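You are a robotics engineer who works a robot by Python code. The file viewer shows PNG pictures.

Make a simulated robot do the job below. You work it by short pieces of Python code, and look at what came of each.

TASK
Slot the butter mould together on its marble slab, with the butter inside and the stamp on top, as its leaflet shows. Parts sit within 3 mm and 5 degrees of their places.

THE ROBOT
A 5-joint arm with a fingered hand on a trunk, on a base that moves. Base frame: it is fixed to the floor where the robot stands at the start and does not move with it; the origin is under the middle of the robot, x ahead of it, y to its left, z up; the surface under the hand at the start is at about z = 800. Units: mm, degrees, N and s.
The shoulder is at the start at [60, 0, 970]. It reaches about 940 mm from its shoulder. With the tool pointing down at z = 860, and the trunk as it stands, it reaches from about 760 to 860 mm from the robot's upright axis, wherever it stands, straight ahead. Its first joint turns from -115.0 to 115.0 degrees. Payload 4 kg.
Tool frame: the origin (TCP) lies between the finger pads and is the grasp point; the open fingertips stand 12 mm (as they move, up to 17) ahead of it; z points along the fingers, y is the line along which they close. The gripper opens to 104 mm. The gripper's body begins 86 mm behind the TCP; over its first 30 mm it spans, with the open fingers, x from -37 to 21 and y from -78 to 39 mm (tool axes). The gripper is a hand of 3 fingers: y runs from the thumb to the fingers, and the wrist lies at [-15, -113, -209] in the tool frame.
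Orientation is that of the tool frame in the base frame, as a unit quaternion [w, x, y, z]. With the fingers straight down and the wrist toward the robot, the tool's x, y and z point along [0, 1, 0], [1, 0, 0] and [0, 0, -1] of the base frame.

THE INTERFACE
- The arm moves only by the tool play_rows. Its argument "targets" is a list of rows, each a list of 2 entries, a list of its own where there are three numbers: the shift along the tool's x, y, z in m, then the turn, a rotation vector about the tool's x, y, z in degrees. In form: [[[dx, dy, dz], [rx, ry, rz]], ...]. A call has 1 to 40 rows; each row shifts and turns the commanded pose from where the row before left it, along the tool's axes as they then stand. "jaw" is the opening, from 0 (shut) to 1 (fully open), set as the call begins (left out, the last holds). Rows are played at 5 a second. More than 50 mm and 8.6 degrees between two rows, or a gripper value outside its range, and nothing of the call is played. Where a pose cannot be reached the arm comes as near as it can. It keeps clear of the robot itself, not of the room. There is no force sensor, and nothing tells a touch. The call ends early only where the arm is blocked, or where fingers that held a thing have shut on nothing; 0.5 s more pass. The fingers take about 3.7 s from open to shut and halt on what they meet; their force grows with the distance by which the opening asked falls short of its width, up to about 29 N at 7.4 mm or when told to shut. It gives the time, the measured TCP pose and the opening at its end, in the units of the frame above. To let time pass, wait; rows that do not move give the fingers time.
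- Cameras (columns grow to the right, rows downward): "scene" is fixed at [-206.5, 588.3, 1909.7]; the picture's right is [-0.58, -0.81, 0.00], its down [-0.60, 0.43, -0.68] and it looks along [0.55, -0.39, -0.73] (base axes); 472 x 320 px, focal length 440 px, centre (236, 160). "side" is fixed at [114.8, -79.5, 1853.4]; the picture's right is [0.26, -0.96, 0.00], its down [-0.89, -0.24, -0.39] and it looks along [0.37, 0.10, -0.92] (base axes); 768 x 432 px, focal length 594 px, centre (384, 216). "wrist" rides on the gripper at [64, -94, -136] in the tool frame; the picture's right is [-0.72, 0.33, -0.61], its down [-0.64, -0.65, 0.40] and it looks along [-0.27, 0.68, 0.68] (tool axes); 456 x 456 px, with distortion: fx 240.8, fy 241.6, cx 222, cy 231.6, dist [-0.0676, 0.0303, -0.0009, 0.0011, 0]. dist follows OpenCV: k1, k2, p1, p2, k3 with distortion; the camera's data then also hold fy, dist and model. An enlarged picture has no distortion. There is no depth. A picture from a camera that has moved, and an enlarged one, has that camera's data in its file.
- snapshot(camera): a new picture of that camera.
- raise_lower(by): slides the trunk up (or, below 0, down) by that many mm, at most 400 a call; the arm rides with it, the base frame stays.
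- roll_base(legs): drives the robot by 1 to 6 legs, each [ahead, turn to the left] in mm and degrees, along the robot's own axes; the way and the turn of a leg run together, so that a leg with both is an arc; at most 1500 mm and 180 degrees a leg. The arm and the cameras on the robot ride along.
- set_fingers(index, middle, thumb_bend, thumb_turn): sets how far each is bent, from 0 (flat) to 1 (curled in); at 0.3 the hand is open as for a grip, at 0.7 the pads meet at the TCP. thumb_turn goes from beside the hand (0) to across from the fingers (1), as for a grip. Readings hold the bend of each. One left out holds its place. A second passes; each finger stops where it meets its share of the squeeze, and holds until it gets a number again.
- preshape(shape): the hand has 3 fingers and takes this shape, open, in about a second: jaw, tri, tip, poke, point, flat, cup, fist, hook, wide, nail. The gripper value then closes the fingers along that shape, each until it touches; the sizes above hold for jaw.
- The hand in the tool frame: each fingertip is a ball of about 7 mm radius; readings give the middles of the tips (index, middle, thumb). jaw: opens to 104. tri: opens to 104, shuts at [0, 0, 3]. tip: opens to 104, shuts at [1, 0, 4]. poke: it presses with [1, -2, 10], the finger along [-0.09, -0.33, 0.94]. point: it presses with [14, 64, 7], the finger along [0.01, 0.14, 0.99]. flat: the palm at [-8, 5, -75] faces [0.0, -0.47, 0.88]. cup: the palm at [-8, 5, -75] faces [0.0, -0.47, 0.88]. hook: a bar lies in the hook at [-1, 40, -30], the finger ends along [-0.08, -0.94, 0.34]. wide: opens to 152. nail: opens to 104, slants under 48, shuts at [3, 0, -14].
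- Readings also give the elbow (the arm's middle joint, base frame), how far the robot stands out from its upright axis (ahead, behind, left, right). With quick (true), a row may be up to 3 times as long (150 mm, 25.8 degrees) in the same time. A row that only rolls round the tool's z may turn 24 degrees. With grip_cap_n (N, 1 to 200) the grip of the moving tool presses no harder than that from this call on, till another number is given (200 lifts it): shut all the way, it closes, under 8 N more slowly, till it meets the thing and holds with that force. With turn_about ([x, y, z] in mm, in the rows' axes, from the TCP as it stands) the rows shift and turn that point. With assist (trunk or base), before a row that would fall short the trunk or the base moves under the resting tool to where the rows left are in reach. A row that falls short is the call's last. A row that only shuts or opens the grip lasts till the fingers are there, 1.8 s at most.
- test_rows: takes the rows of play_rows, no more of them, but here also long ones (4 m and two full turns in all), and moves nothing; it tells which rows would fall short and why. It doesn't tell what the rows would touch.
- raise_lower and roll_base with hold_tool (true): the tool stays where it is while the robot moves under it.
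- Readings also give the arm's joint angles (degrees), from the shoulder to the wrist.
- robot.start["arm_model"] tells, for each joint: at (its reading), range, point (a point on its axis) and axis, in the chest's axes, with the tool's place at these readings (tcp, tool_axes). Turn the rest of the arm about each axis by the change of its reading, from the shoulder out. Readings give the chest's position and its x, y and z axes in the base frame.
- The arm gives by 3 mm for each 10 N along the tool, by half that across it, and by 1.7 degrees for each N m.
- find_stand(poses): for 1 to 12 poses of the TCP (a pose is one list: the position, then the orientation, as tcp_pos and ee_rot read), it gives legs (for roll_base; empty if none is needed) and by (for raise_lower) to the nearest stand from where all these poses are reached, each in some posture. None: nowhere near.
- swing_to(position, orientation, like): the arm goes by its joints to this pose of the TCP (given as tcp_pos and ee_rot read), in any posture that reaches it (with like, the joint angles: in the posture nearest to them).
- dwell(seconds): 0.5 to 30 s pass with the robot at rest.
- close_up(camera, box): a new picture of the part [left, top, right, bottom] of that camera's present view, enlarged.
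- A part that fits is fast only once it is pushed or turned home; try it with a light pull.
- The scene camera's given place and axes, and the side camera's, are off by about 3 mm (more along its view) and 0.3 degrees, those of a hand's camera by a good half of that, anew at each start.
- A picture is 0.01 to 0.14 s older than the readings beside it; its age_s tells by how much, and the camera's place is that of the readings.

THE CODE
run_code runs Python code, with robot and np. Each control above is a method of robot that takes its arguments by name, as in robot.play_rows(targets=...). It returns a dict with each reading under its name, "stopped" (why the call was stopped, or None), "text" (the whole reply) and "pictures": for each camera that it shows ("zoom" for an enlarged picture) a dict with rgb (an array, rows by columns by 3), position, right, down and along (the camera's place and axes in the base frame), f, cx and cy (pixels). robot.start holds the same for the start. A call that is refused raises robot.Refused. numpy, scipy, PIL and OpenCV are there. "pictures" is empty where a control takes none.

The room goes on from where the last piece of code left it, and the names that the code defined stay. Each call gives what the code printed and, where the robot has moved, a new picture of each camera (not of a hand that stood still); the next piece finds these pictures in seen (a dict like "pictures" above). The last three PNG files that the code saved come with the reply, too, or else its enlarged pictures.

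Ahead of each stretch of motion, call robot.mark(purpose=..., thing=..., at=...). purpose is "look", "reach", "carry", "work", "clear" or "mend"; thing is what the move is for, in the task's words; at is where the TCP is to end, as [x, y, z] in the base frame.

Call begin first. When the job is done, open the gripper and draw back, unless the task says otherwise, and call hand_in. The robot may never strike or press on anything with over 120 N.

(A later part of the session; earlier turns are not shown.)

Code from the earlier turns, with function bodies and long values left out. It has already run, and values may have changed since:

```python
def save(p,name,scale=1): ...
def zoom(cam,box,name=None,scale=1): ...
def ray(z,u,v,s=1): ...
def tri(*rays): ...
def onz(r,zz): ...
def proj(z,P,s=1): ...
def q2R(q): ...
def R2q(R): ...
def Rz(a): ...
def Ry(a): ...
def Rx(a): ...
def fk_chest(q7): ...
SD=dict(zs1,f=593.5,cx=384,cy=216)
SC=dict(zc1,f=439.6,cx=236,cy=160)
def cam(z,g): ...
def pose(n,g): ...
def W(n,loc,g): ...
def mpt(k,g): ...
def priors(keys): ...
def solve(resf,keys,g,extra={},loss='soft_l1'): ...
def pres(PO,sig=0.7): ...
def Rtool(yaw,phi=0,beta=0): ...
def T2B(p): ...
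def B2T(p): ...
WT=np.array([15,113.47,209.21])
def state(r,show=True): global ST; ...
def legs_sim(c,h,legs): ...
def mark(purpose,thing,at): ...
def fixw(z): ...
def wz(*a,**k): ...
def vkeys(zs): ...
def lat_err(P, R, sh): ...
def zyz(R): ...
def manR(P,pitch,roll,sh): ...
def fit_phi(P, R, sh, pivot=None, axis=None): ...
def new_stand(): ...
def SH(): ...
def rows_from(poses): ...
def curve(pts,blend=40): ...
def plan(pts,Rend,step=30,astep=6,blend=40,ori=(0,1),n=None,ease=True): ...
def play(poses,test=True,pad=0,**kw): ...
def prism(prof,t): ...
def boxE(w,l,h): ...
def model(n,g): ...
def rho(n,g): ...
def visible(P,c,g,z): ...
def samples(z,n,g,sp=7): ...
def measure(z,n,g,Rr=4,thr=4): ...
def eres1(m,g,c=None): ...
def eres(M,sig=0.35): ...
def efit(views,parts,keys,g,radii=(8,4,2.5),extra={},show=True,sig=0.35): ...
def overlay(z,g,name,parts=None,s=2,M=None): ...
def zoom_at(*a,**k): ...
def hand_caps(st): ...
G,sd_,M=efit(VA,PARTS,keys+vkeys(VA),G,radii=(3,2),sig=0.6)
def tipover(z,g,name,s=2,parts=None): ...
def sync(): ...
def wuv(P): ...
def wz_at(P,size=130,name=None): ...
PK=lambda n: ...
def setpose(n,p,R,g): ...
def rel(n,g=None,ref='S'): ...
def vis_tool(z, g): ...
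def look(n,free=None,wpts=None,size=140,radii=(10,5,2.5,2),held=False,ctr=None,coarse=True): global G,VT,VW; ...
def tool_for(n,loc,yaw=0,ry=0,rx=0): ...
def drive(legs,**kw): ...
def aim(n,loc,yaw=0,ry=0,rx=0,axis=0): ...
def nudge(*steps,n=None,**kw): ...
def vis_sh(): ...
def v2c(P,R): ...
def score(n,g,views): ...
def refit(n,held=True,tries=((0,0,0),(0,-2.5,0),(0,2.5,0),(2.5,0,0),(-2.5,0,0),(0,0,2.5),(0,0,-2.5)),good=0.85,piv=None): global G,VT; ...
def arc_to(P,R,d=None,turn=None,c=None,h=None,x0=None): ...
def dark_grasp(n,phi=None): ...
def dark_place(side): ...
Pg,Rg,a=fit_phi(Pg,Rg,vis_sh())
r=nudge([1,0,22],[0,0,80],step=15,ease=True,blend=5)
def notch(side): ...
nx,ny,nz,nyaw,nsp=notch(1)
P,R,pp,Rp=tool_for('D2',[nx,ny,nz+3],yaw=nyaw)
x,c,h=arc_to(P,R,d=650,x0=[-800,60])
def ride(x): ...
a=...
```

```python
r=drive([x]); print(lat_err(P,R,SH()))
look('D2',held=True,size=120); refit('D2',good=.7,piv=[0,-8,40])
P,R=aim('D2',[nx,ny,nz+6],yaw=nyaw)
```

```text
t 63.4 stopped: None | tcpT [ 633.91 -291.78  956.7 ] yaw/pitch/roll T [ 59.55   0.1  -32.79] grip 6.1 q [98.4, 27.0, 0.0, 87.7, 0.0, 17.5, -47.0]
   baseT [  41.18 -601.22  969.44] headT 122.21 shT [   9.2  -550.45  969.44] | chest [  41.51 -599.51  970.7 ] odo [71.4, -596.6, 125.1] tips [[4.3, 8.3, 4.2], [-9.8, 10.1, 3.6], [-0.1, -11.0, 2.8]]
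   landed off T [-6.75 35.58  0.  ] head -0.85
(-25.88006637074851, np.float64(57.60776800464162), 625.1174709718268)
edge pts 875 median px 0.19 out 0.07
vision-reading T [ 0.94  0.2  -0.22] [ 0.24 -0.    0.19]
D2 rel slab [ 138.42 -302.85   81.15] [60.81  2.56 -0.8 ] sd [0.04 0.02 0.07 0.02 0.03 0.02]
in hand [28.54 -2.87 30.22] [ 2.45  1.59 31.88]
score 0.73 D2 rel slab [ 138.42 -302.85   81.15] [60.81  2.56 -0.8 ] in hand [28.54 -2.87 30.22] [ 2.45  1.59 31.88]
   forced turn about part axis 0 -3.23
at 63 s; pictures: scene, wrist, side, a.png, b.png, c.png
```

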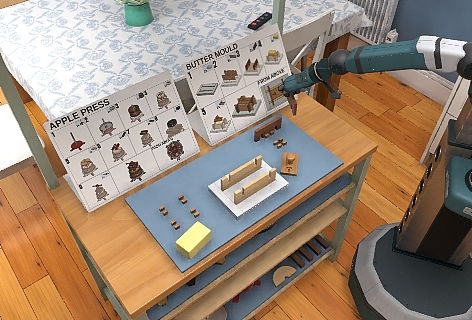

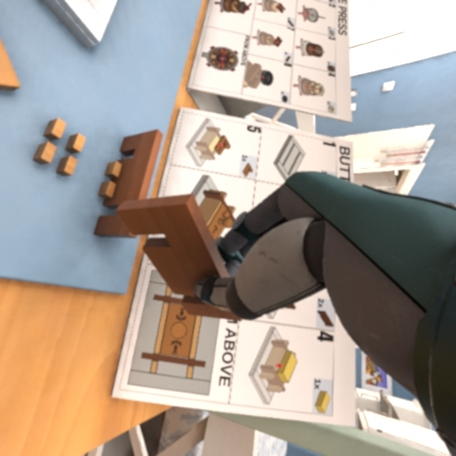

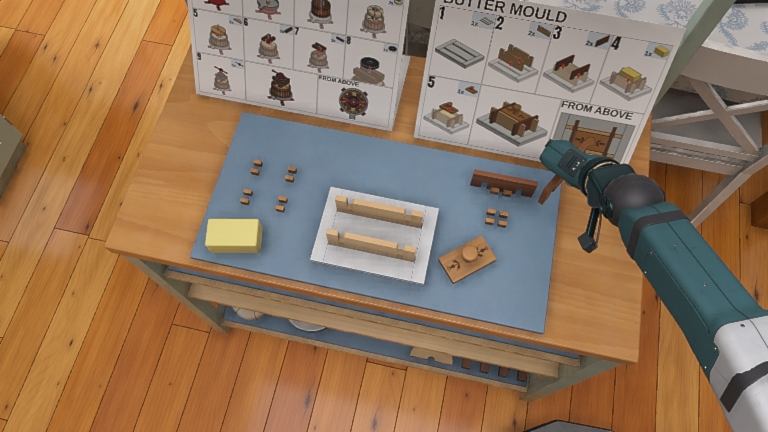

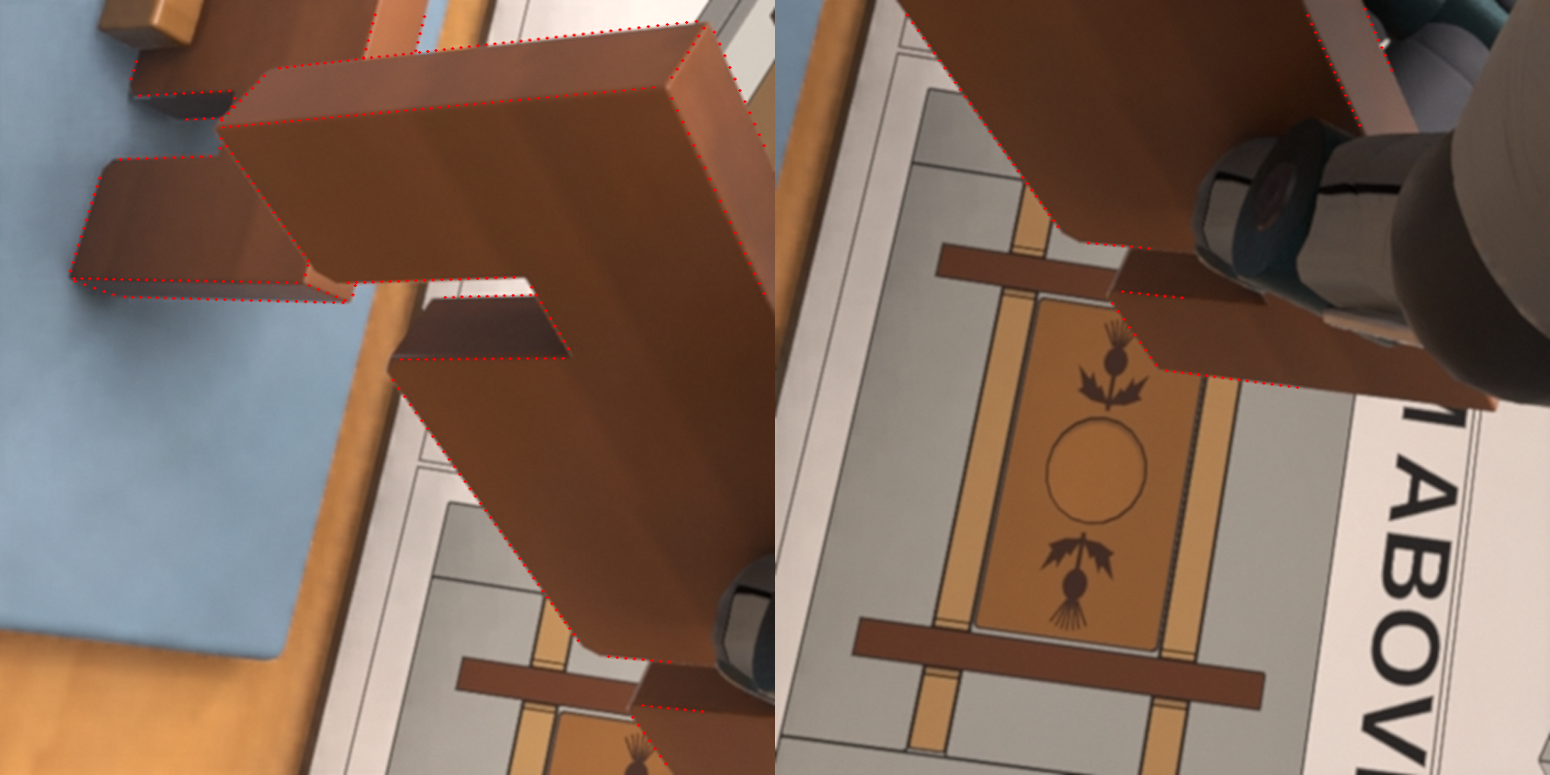

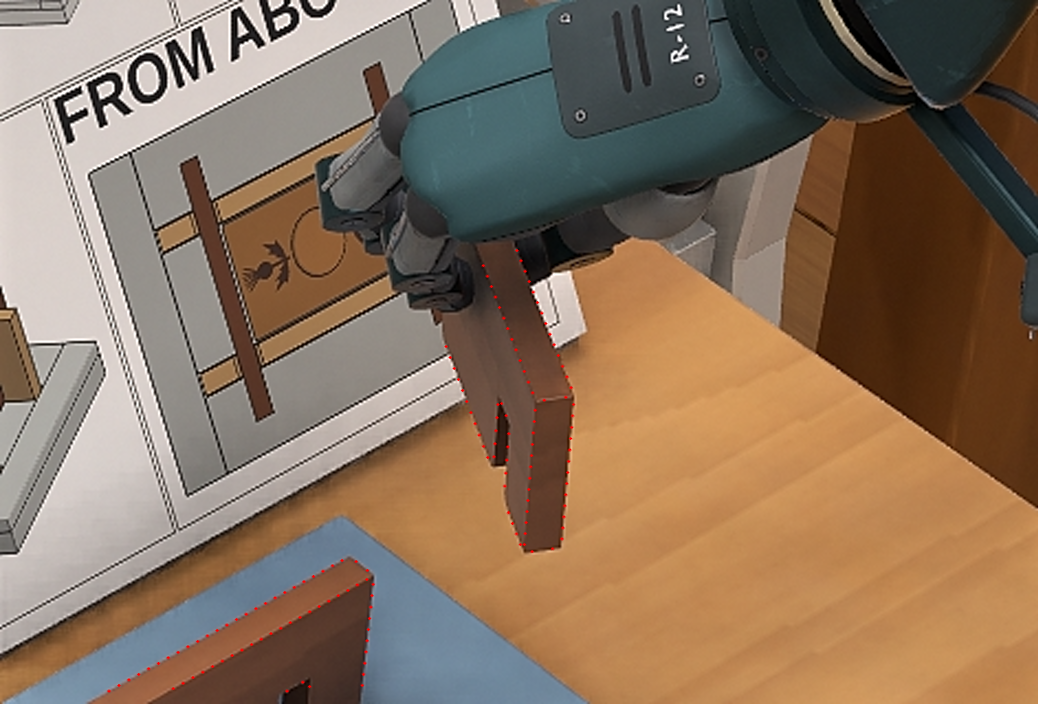

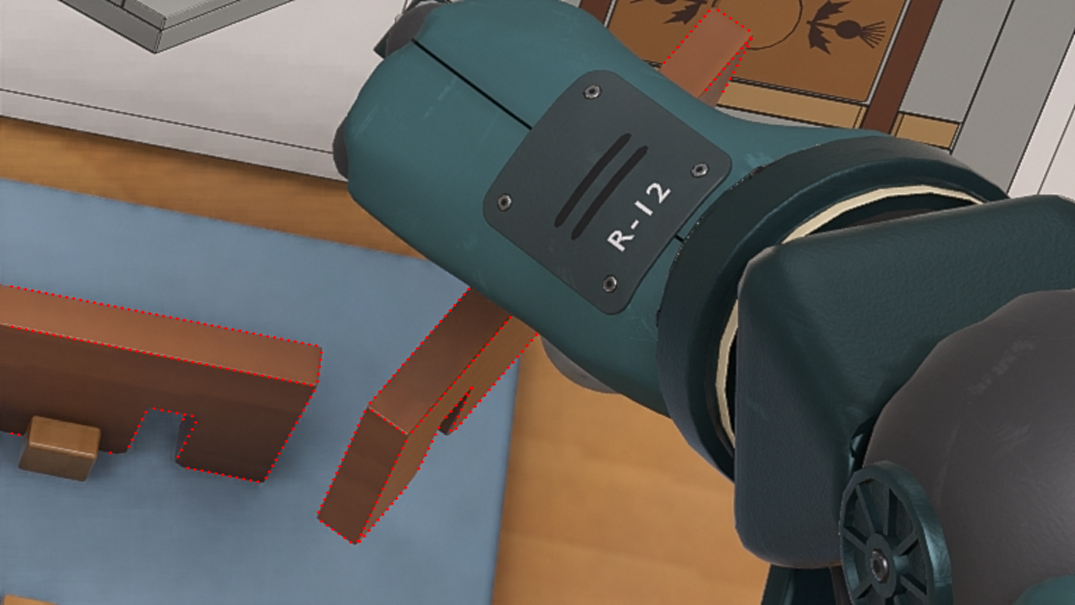

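```python
P,R,pp,Rp=tool_for('D2',[nx,ny,nz-20],yaw=nyaw)
e,az,d=lat_err(P,R,vis_sh()); leg=e/np.sin(np.radians(ST['h']-az)); print(e,az,d,leg)
r=drive([[leg,0]]); print(lat_err(P,R,SH()))
look('D2',held=True,size=120); refit('D2',good=.68,piv=[0,-8,40])
P,R=aim('D2',[nx,ny,nz+9],yaw=nyaw)
r=play(plan([P+[0,0,22],P],R,step=26,astep=4,blend=30,ori=(0,.9)))
look('D2',held=True,size=120); refit('D2',good=.68,piv=[0,-8,40])
```

```text
-33.64997917590534 58.462587055940666 630.9574219907478 -36.64551715282048
t 64.8 stopped: None | tcpT [ 654.51 -323.78  957.1 ] yaw/pitch/roll T [ 59.55   0.1  -32.79] grip 6.6 q [98.4, 27.0, 0.0, 87.7, 0.0, 17.5, -47.0]
   baseT [  61.77 -633.21  969.84] headT 122.21 shT [  29.79 -582.44  969.84] | chest [  61.51 -631.37  969.9 ] odo [95.0, -629.9, 125.1] tips [[7.4, 7.7, 4.5], [-10.9, 9.9, 2.8], [-0.1, -11.0, 2.8]]
   landed off T [ 1.06 -0.99  0.  ] head 0.00
(-2.912781907879091, np.float64(58.462587055940666), 644.0556350212509)
edge pts 757 median px 0.17 out 0.05
vision-reading T [ 0.8   0.47 -0.71] [ 0.24 -0.08  0.09]
D2 rel slab [ 157.64 -334.92   80.99] [62.33  3.18  0.24] sd [0.04 0.02 0.07 0.02 0.03 0.02]
in hand [29.31 -3.77 29.78] [ 4.17  1.27 32.95]
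score 0.76 D2 rel slab [ 157.64 -334.92   80.99] [62.33  3.18  0.24] in hand [29.31 -3.77 29.78] [ 4.17  1.27 32.95]
   forced turn about part axis 0 2.60
t 69.9 stopped: None | tcpT [497.56  68.66 935.8 ] yaw/pitch/roll T [ 87.26  -2.92 -30.16] grip 6.6 q [67.1, 52.3, 0.0, 48.5, 0.0, 30.5, -41.9]
   baseT [  60.55 -629.92  970.04] headT 122.08 shT [  28.68 -579.09  970.04] | chest [  61.51 -631.27  969.9 ] odo [95.0, -629.9, 125.2] tips [[7.4, 7.7, 4.5], [-10.9, 9.9, 2.8], [-0.1, -11.0, 2.8]]
   rows 23 meas-cmd T [ 0.33  1.55 -1.04] [-0.04 -0.01 -0.12]
edge pts 1711 median px 0.19 out 0.04
vision-reading T [ 0.3  -0.51 -0.47] [0.08 0.18 0.21]
D2 rel slab [ 0.32 54.98 59.96] [89.52 -0.19  1.97] sd [0.02 0.02 0.03 0.01 0.02 0.02]
in hand [29.   -3.34 30.33] [ 3.3   1.33 32.05]
score 0.79 D2 rel slab [ 0.32 54.98 59.96] [89.52 -0.19  1.97] in hand [29.   -3.34 30.33] [ 3.3   1.33 32.05]
at 70 s; pictures: scene, wrist, side, a.png, b.png, c.png
```

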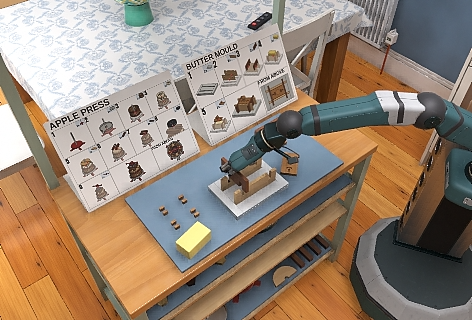

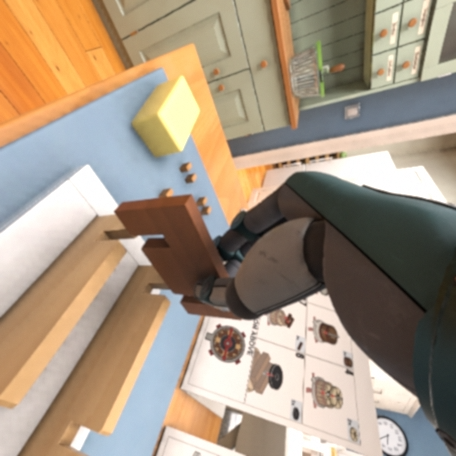

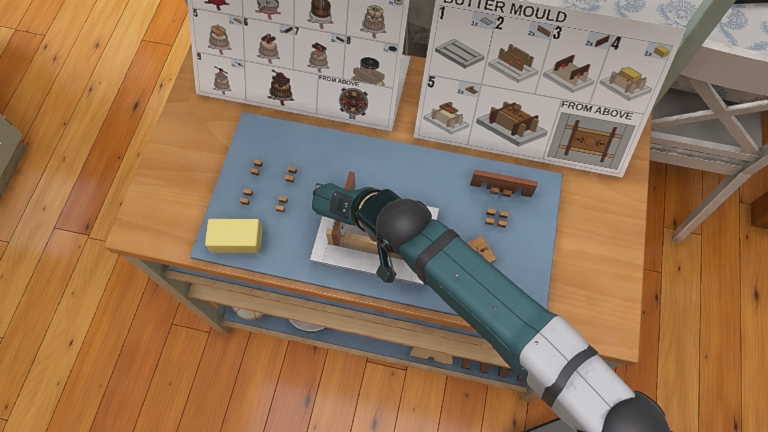

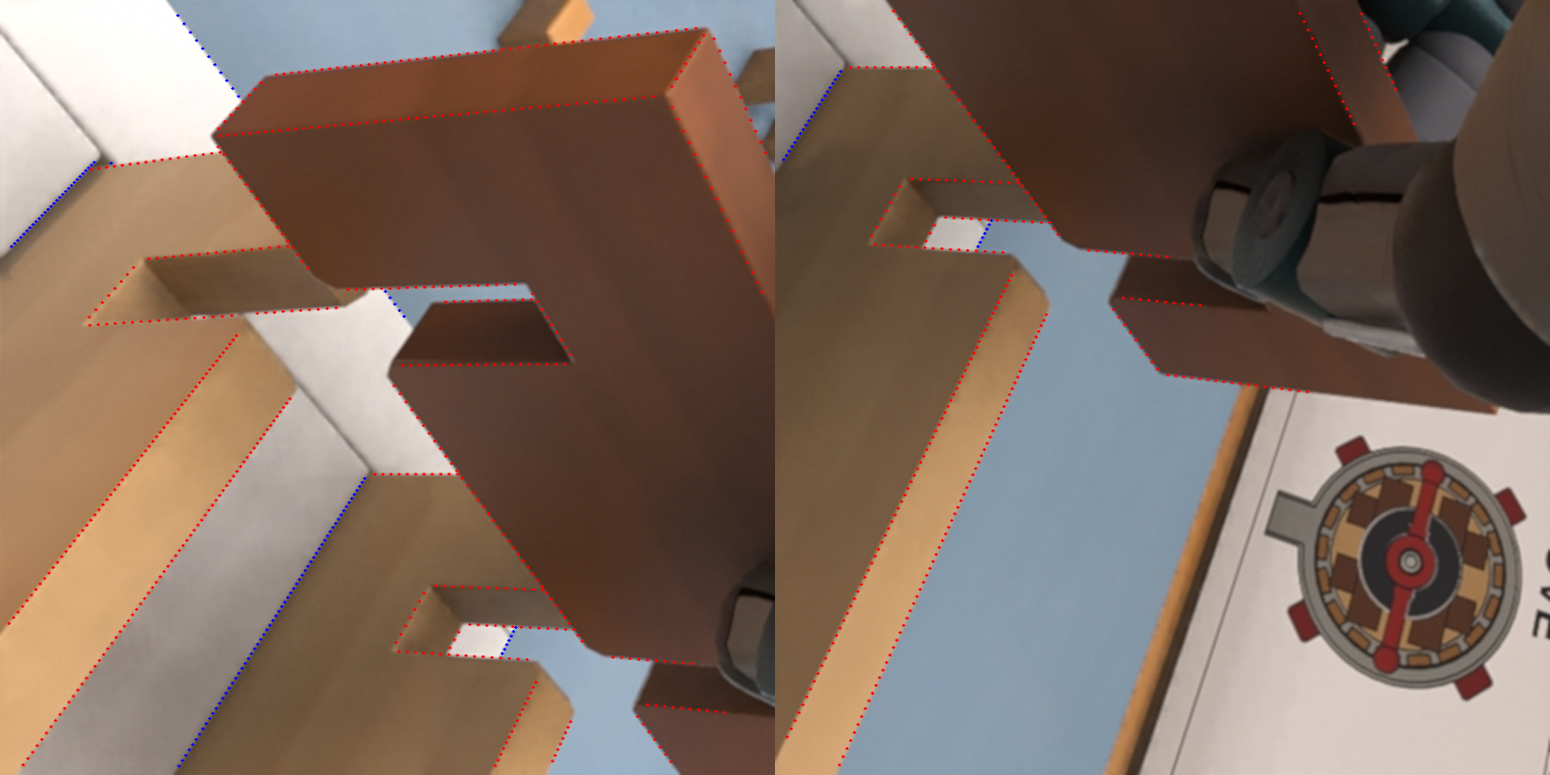

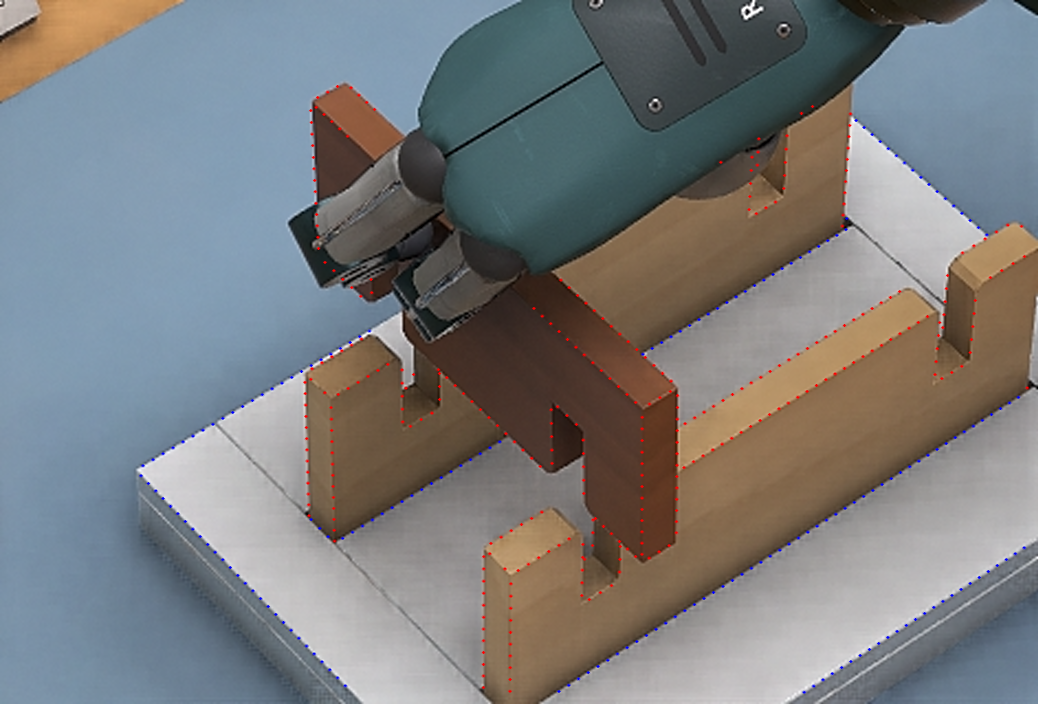

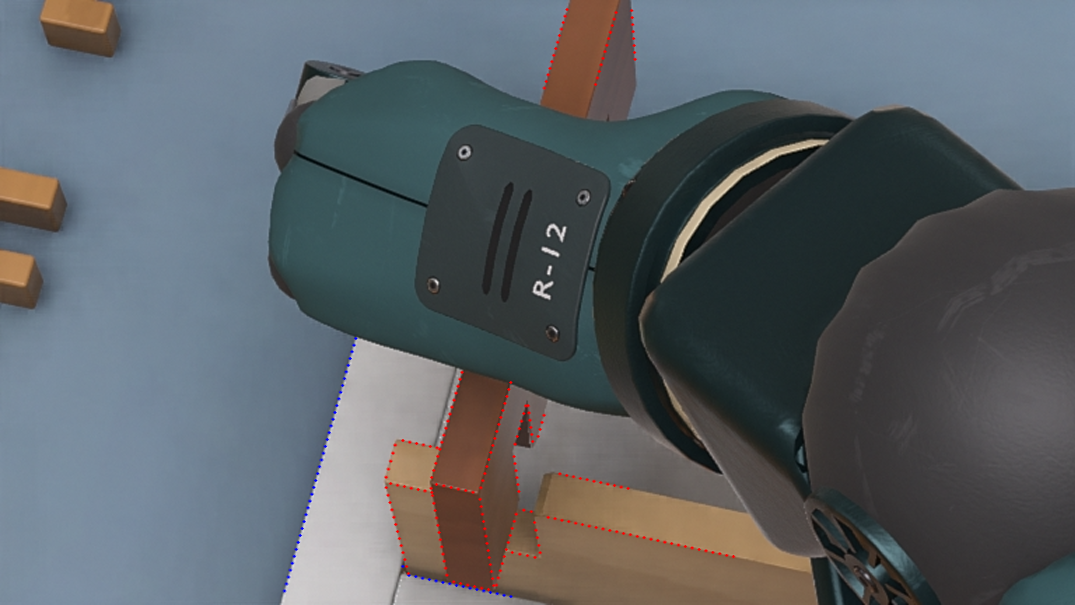

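```python
P,R=aim('D2',[nx,ny+0.2,nz-10],yaw=nyaw+0.2)
r=play(plan([P+[0,0,13],P],R,n=8,blend=2,ori=(0,.3),ease=False))
look('D2',free=['D2','L1','L2'],held=True,size=120); refit('D2',good=.68,piv=[0,-8,40])
```

```text
forced turn about part axis 0 0.88
t 71.8 stopped: None | tcpT [496.89  69.19 919.1 ] yaw/pitch/roll T [ 88.15  -3.03 -31.24] grip 6.6 q [67.0, 52.1, 0.0, 51.9, 0.0, 26.6, -42.9]
   baseT [  61.76 -630.08  970.06] headT 122.16 shT [  29.82 -579.29  970.06] | chest [  61.51 -631.27  969.9 ] odo [95.0, -629.9, 125.2] tips [[5.7, 8.5, 4.3], [-10.9, 9.9, 2.8], [-0.1, -11.0, 2.8]]
   rows 8 meas-cmd T [0.68 2.44 0.04] [ 0.22 -0.   -0.26]
edge pts 1711 median px 0.16 out 0.05
vision-reading T [ 0.07 -0.73 -0.65] [0.04 0.22 0.15]
D2 rel slab [ 0.59 54.65 43.07] [90.27  0.47  0.69] sd [0.03 0.02 0.03 0.02 0.02 0.03]
L1 rel slab [34.34  0.8  -7.4 ] [ 0.29 -1.07 -0.03] sd [0.09 0.06 0.06 0.06 0.05 0.09]
L2 rel slab [-32.94   0.51  -7.27] [-0.37 -0.54 -0.07] sd [0.07 0.05 0.06 0.04 0.06 0.06]
in hand [28.53 -3.86 30.4 ] [ 3.63  1.94 31.82]
score 0.73 D2 rel slab [ 0.59 54.65 43.07] [90.27  0.47  0.69] in hand [28.53 -3.86 30.4 ] [ 3.63  1.94 31.82]
at 72 s; pictures: scene, wrist, side, a.png, b.png, c.png
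```

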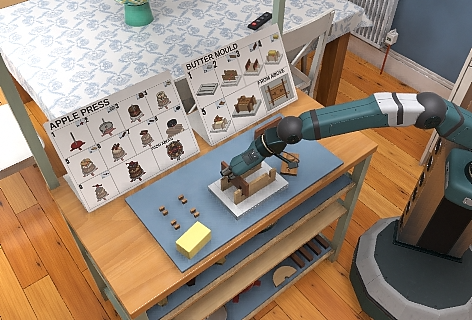

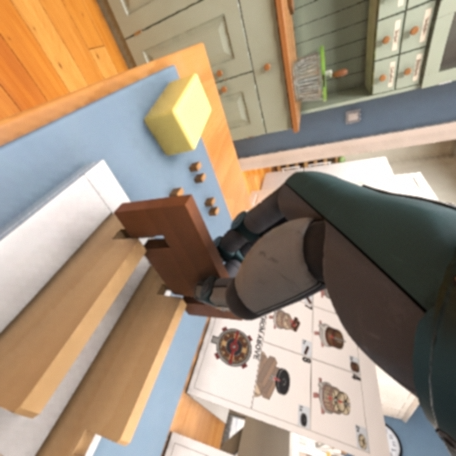

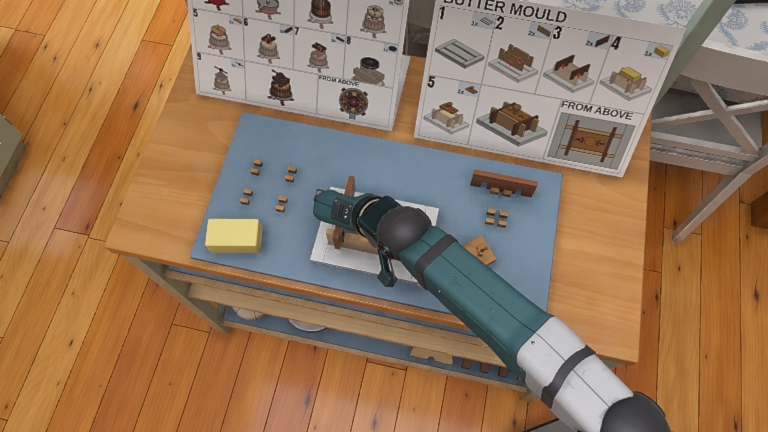

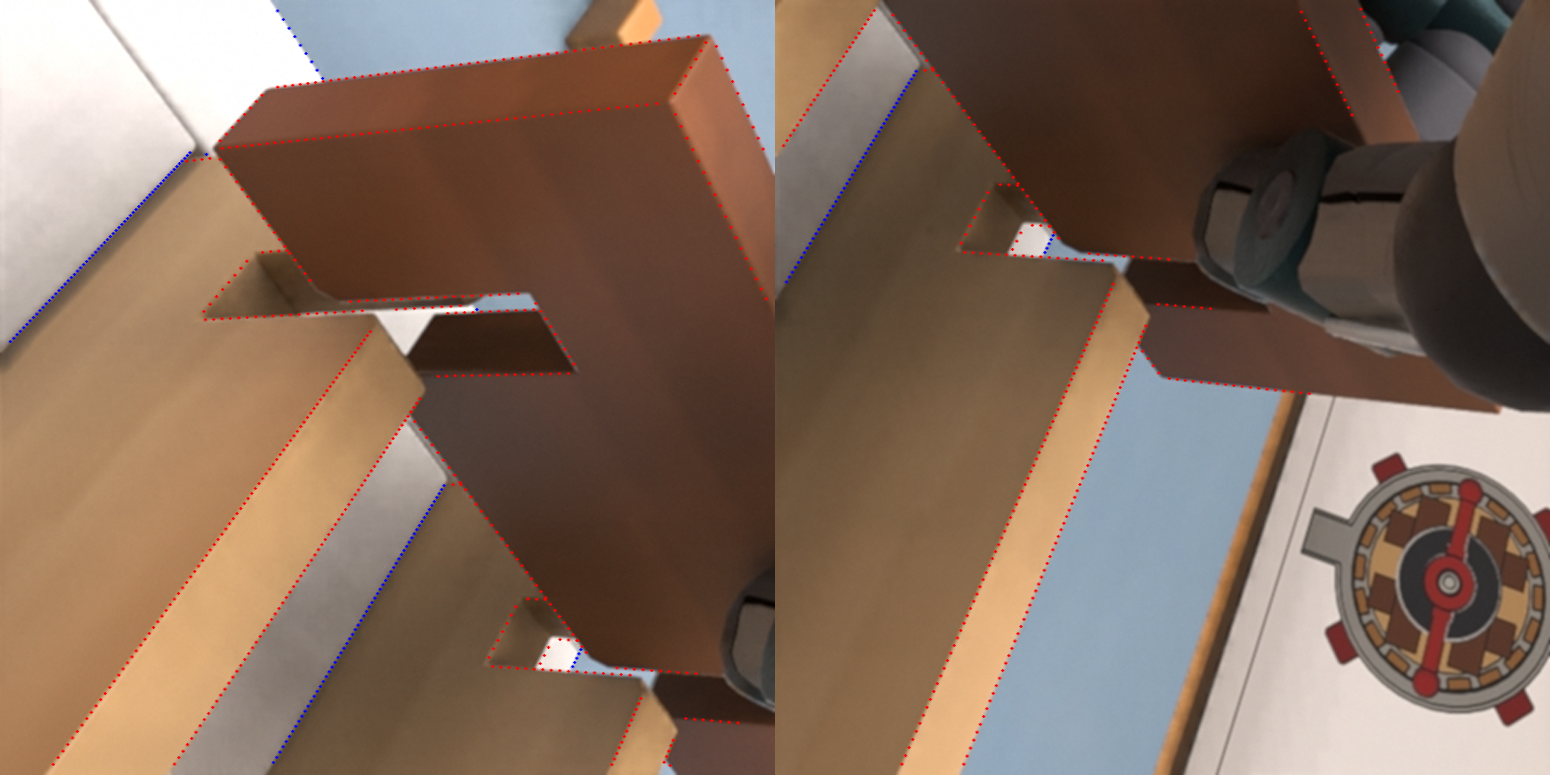

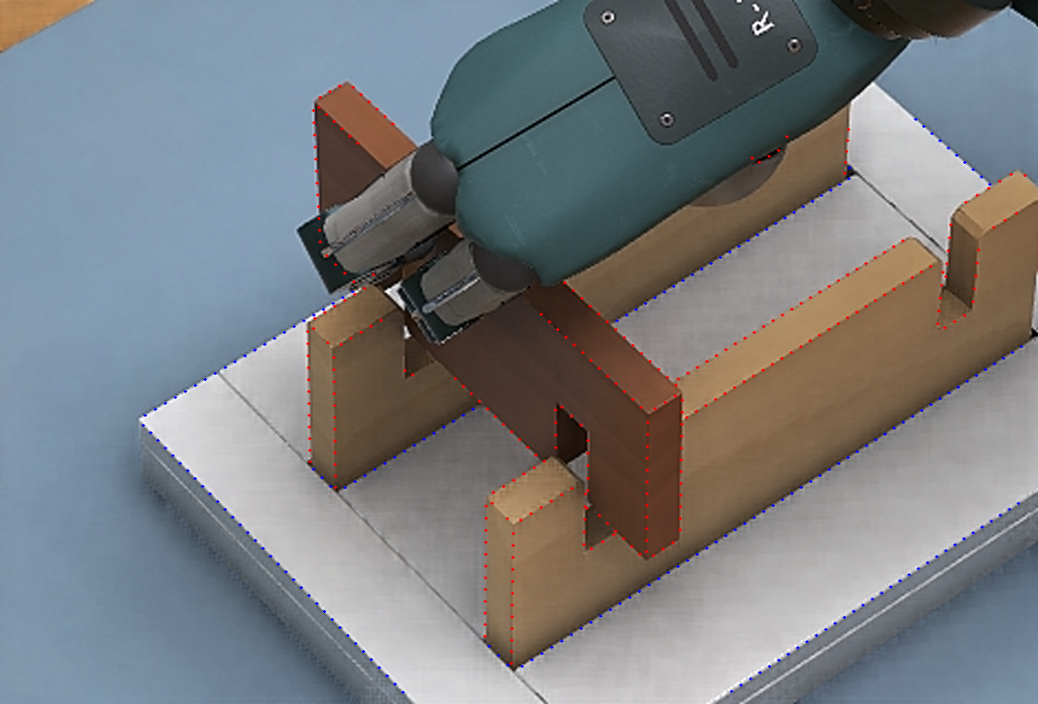

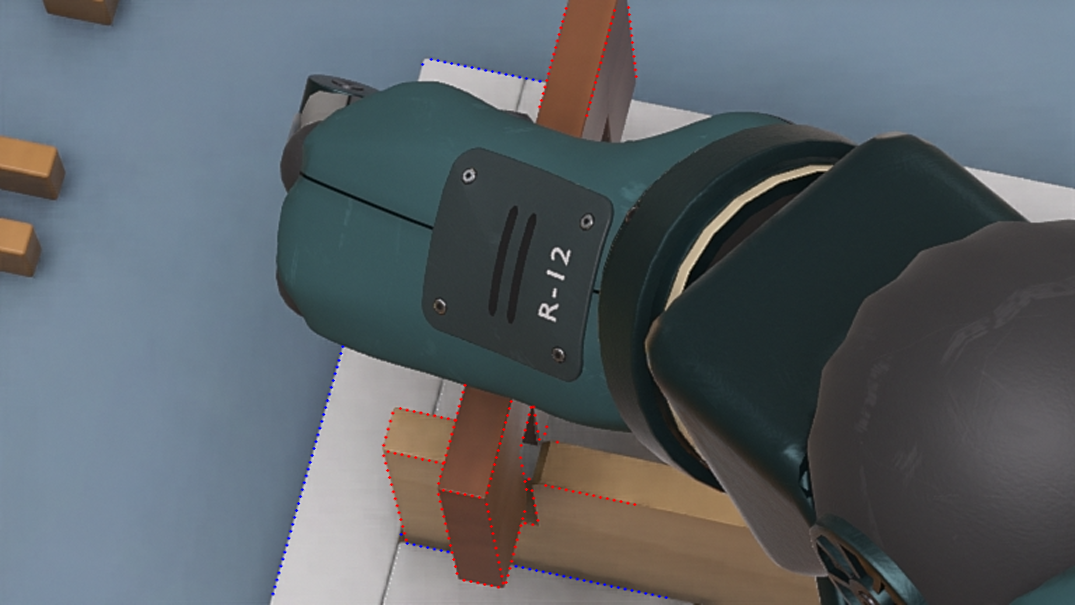

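```python
def tips_slab():
    ps,Rs=pose('S',G); return (VT[0]+np.array(ST['r']['fingertips'])@VT[1].T-ps)@Rs-[0,0,G['SH']]
print(tips_slab())
P,R=aim('D2',[nx+0.1,ny,17],yaw=nyaw+0.1)
r=play(plan([P+[0,0,20],P],R,n=9,blend=2,ori=(0,.3),ease=False))
look('D2',free=['D2','L1','L2'],held=True,size=120); refit('D2',good=.68,piv=[0,-8,40]); print(tips_slab())
```

```text
[[ 7.04 64.97 77.81]
 [20.51 65.41 87.71]
 [10.6  45.14 81.04]]
   forced turn about part axis 0 0.20
t 73.9 stopped: None | tcpT [497.3   67.47 897.4 ] yaw/pitch/roll T [ 88.33  -3.57 -31.87] grip 6.6 q [67.0, 52.4, 0.0, 55.4, 0.0, 22.0, -43.3]
   baseT [  60.82 -630.29  970.92] headT 122.04 shT [  28.99 -579.43  970.92] | chest [  61.49 -631.67  970.  ] odo [95.0, -629.9, 125.1] tips [[5.7, 8.5, 4.3], [-10.9, 9.9, 2.8], [-1.2, -11.2, 2.7]]
   rows 9 meas-cmd T [1.84 1.56 4.32] [ 0.28 -0.15 -0.25]
edge pts 1592 median px 0.14 out 0.02
vision-reading T [ 0.35 -0.51 -1.  ] [-0.07  0.17  0.14]
D2 rel slab [-0.25 52.68 22.83] [90.87  0.96  4.09] sd [0.03 0.02 0.03 0.02 0.03 0.03]
L1 rel slab [33.24 -1.02 -6.62] [-0.72 -1.32 -0.72] sd [0.29 0.18 0.15 0.26 0.15 0.09]
L2 rel slab [-33.11   0.06  -6.82] [-0.    0.38 -0.19] sd [0.08 0.05 0.07 0.05 0.06 0.06]
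in hand [29.2  -4.53 27.67] [ 4.51  2.45 35.94]
score 0.77 D2 rel slab [-0.25 52.68 22.83] [90.87  0.96  4.09] in hand [29.2  -4.53 27.67] [ 4.51  2.45 35.94]
[[ 7.78 63.5  55.79]
 [21.14 63.89 65.86]
 [12.23 43.39 59.57]]
at 74 s; pictures: scene, wrist, side, a.png, b.png, c.png
```

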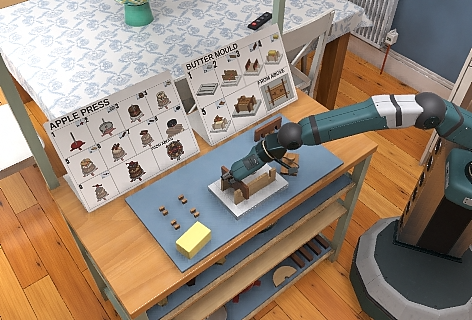

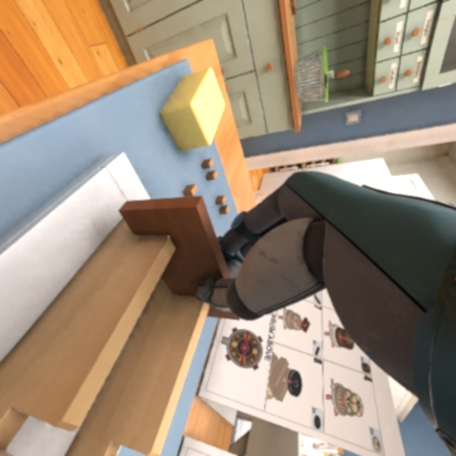

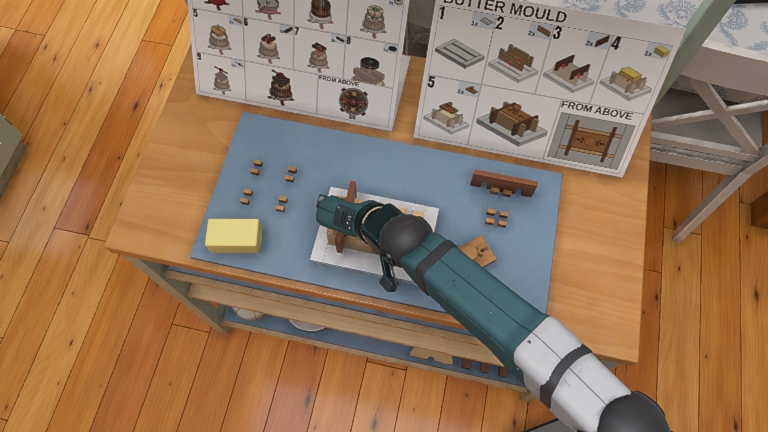

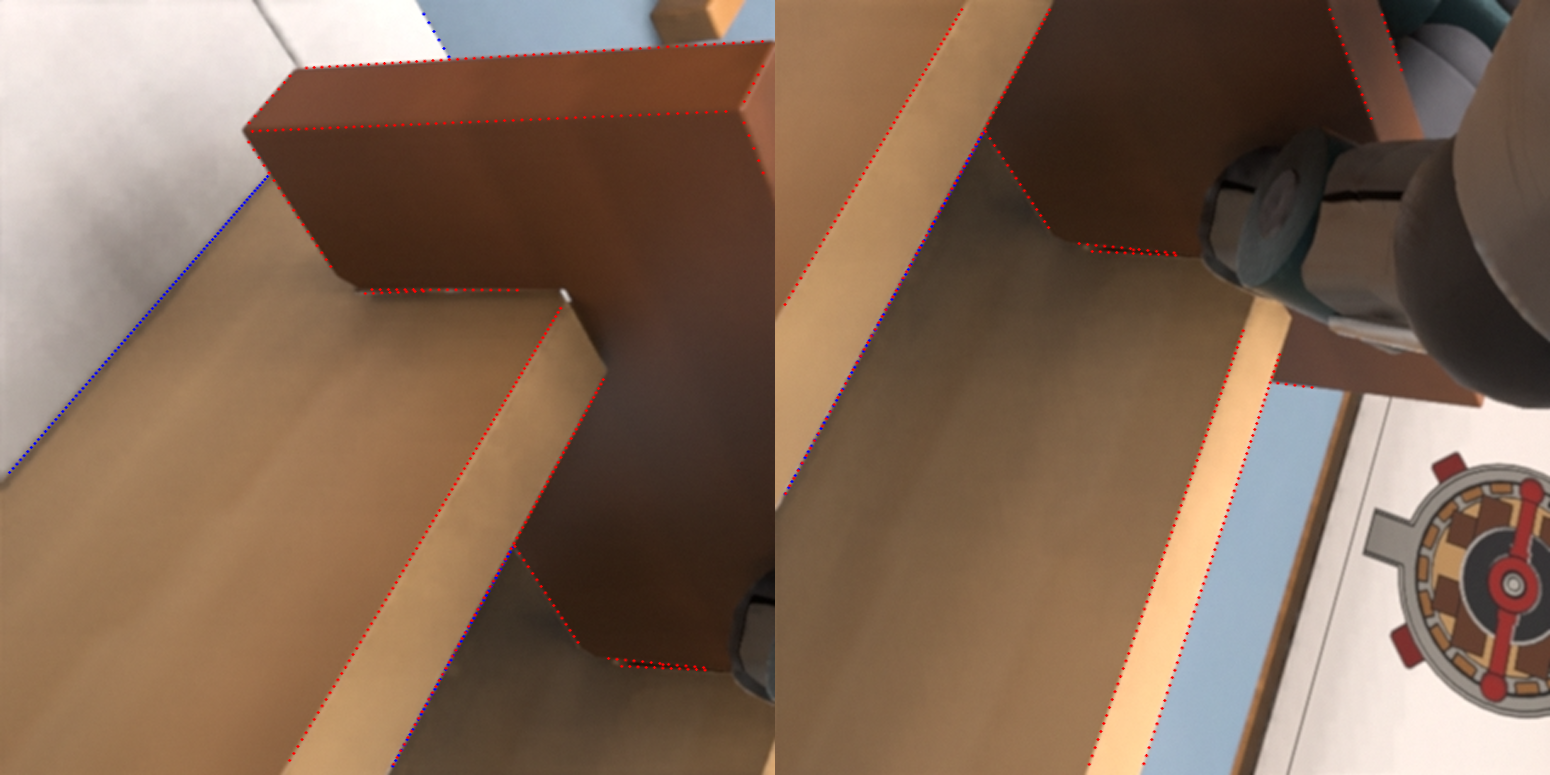

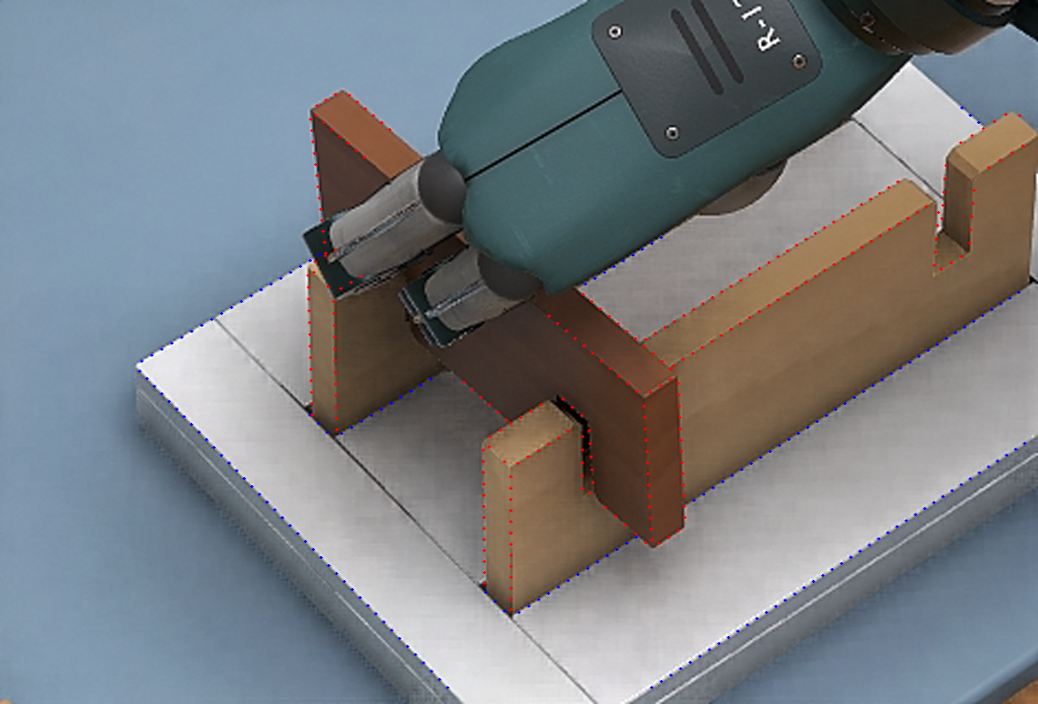

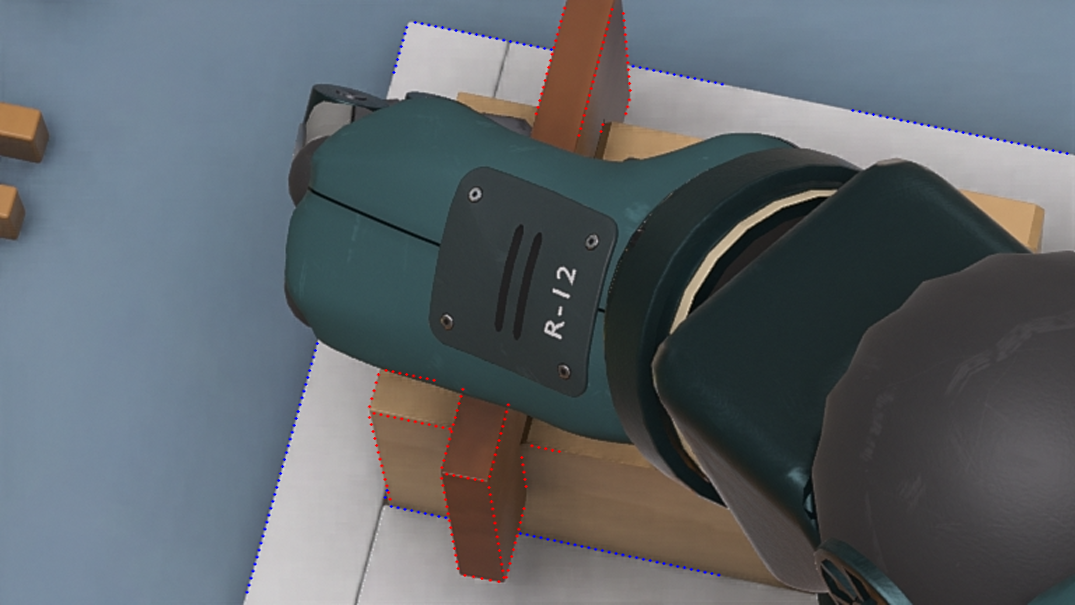

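```python
r=nudge([-0.3,1.3,2.5],n=2)
look('D2',free=['D2','L1','L2'],held=True,size=120); refit('D2',good=.68,piv=[0,-8,40]); print(tips_slab())
def gaps(n,side):
    for L,s in(('L2',1),('L1',-1)):
        p,R=pose(L,G); roof=R.T@(W(n,[0,s*G['GP']/2,G['DZ']],G)-p); bot=R.T@(W(n,[0,s*G['GP']/2,0],G)-p)
        print(L,'roof off along/across %.2f %.2f, below top %.1f | mouth off along/across %.2f %.2f'%(roof[1]-side*G['NP']/2,roof[0],G['LH']-roof[2],bot[1]-side*G['NP']/2,bot[0]))
gaps('D2',1)
```

```text
t 74.6 stopped: None | tcpT [496.22  67.82 898.2 ] yaw/pitch/roll T [ 88.52  -3.4  -31.76] grip 6.6 q [67.0, 52.6, 0.0, 54.8, 0.0, 22.6, -43.3]
   baseT [  61.81 -631.81  970.85] headT 122.24 shT [  29.8  -581.06  970.85] | chest [  61.5  -631.47  969.8 ] odo [95.0, -629.9, 125.2] tips [[5.7, 8.5, 4.3], [-10.9, 9.9, 2.8], [0.2, -11.1, 3.2]]
   rows 2 meas-cmd T [1.06 0.62 2.62] [ 0.11 -0.04 -0.13]
edge pts 1606 median px 0.13 out 0.03
vision-reading T [ 0.96  0.33 -1.17] [-0.09  0.17 -0.02]
D2 rel slab [-0.69 53.18 22.93] [91.48  1.45  3.38] sd [0.03 0.02 0.03 0.02 0.03 0.03]
L1 rel slab [33.02  0.04 -6.51] [-0.82 -1.28 -0.82] sd [0.24 0.14 0.13 0.21 0.13 0.08]
L2 rel slab [-33.38   0.15  -7.18] [-0.04  0.25 -0.1 ] sd [0.07 0.04 0.06 0.04 0.05 0.05]
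in hand [29.37 -5.13 28.18] [ 5.15  2.41 35.14]
score 0.76 D2 rel slab [-0.69 53.18 22.93] [91.48  1.45  3.38] in hand [29.37 -5.13 28.18] [ 5.15  2.41 35.14]
[[ 7.3  64.67 56.4 ]
 [20.67 65.11 66.44]
 [10.84 44.77 59.08]]
L2 roof off along/across -0.67 0.47, below top 1.5 | mouth off along/across -1.33 -0.93
L1 roof off along/across 0.40 1.65, below top 5.5 | mouth off along/across 0.05 -0.43
at 75 s; pictures: scene, wrist, side, a.png, b.png, c.png
```

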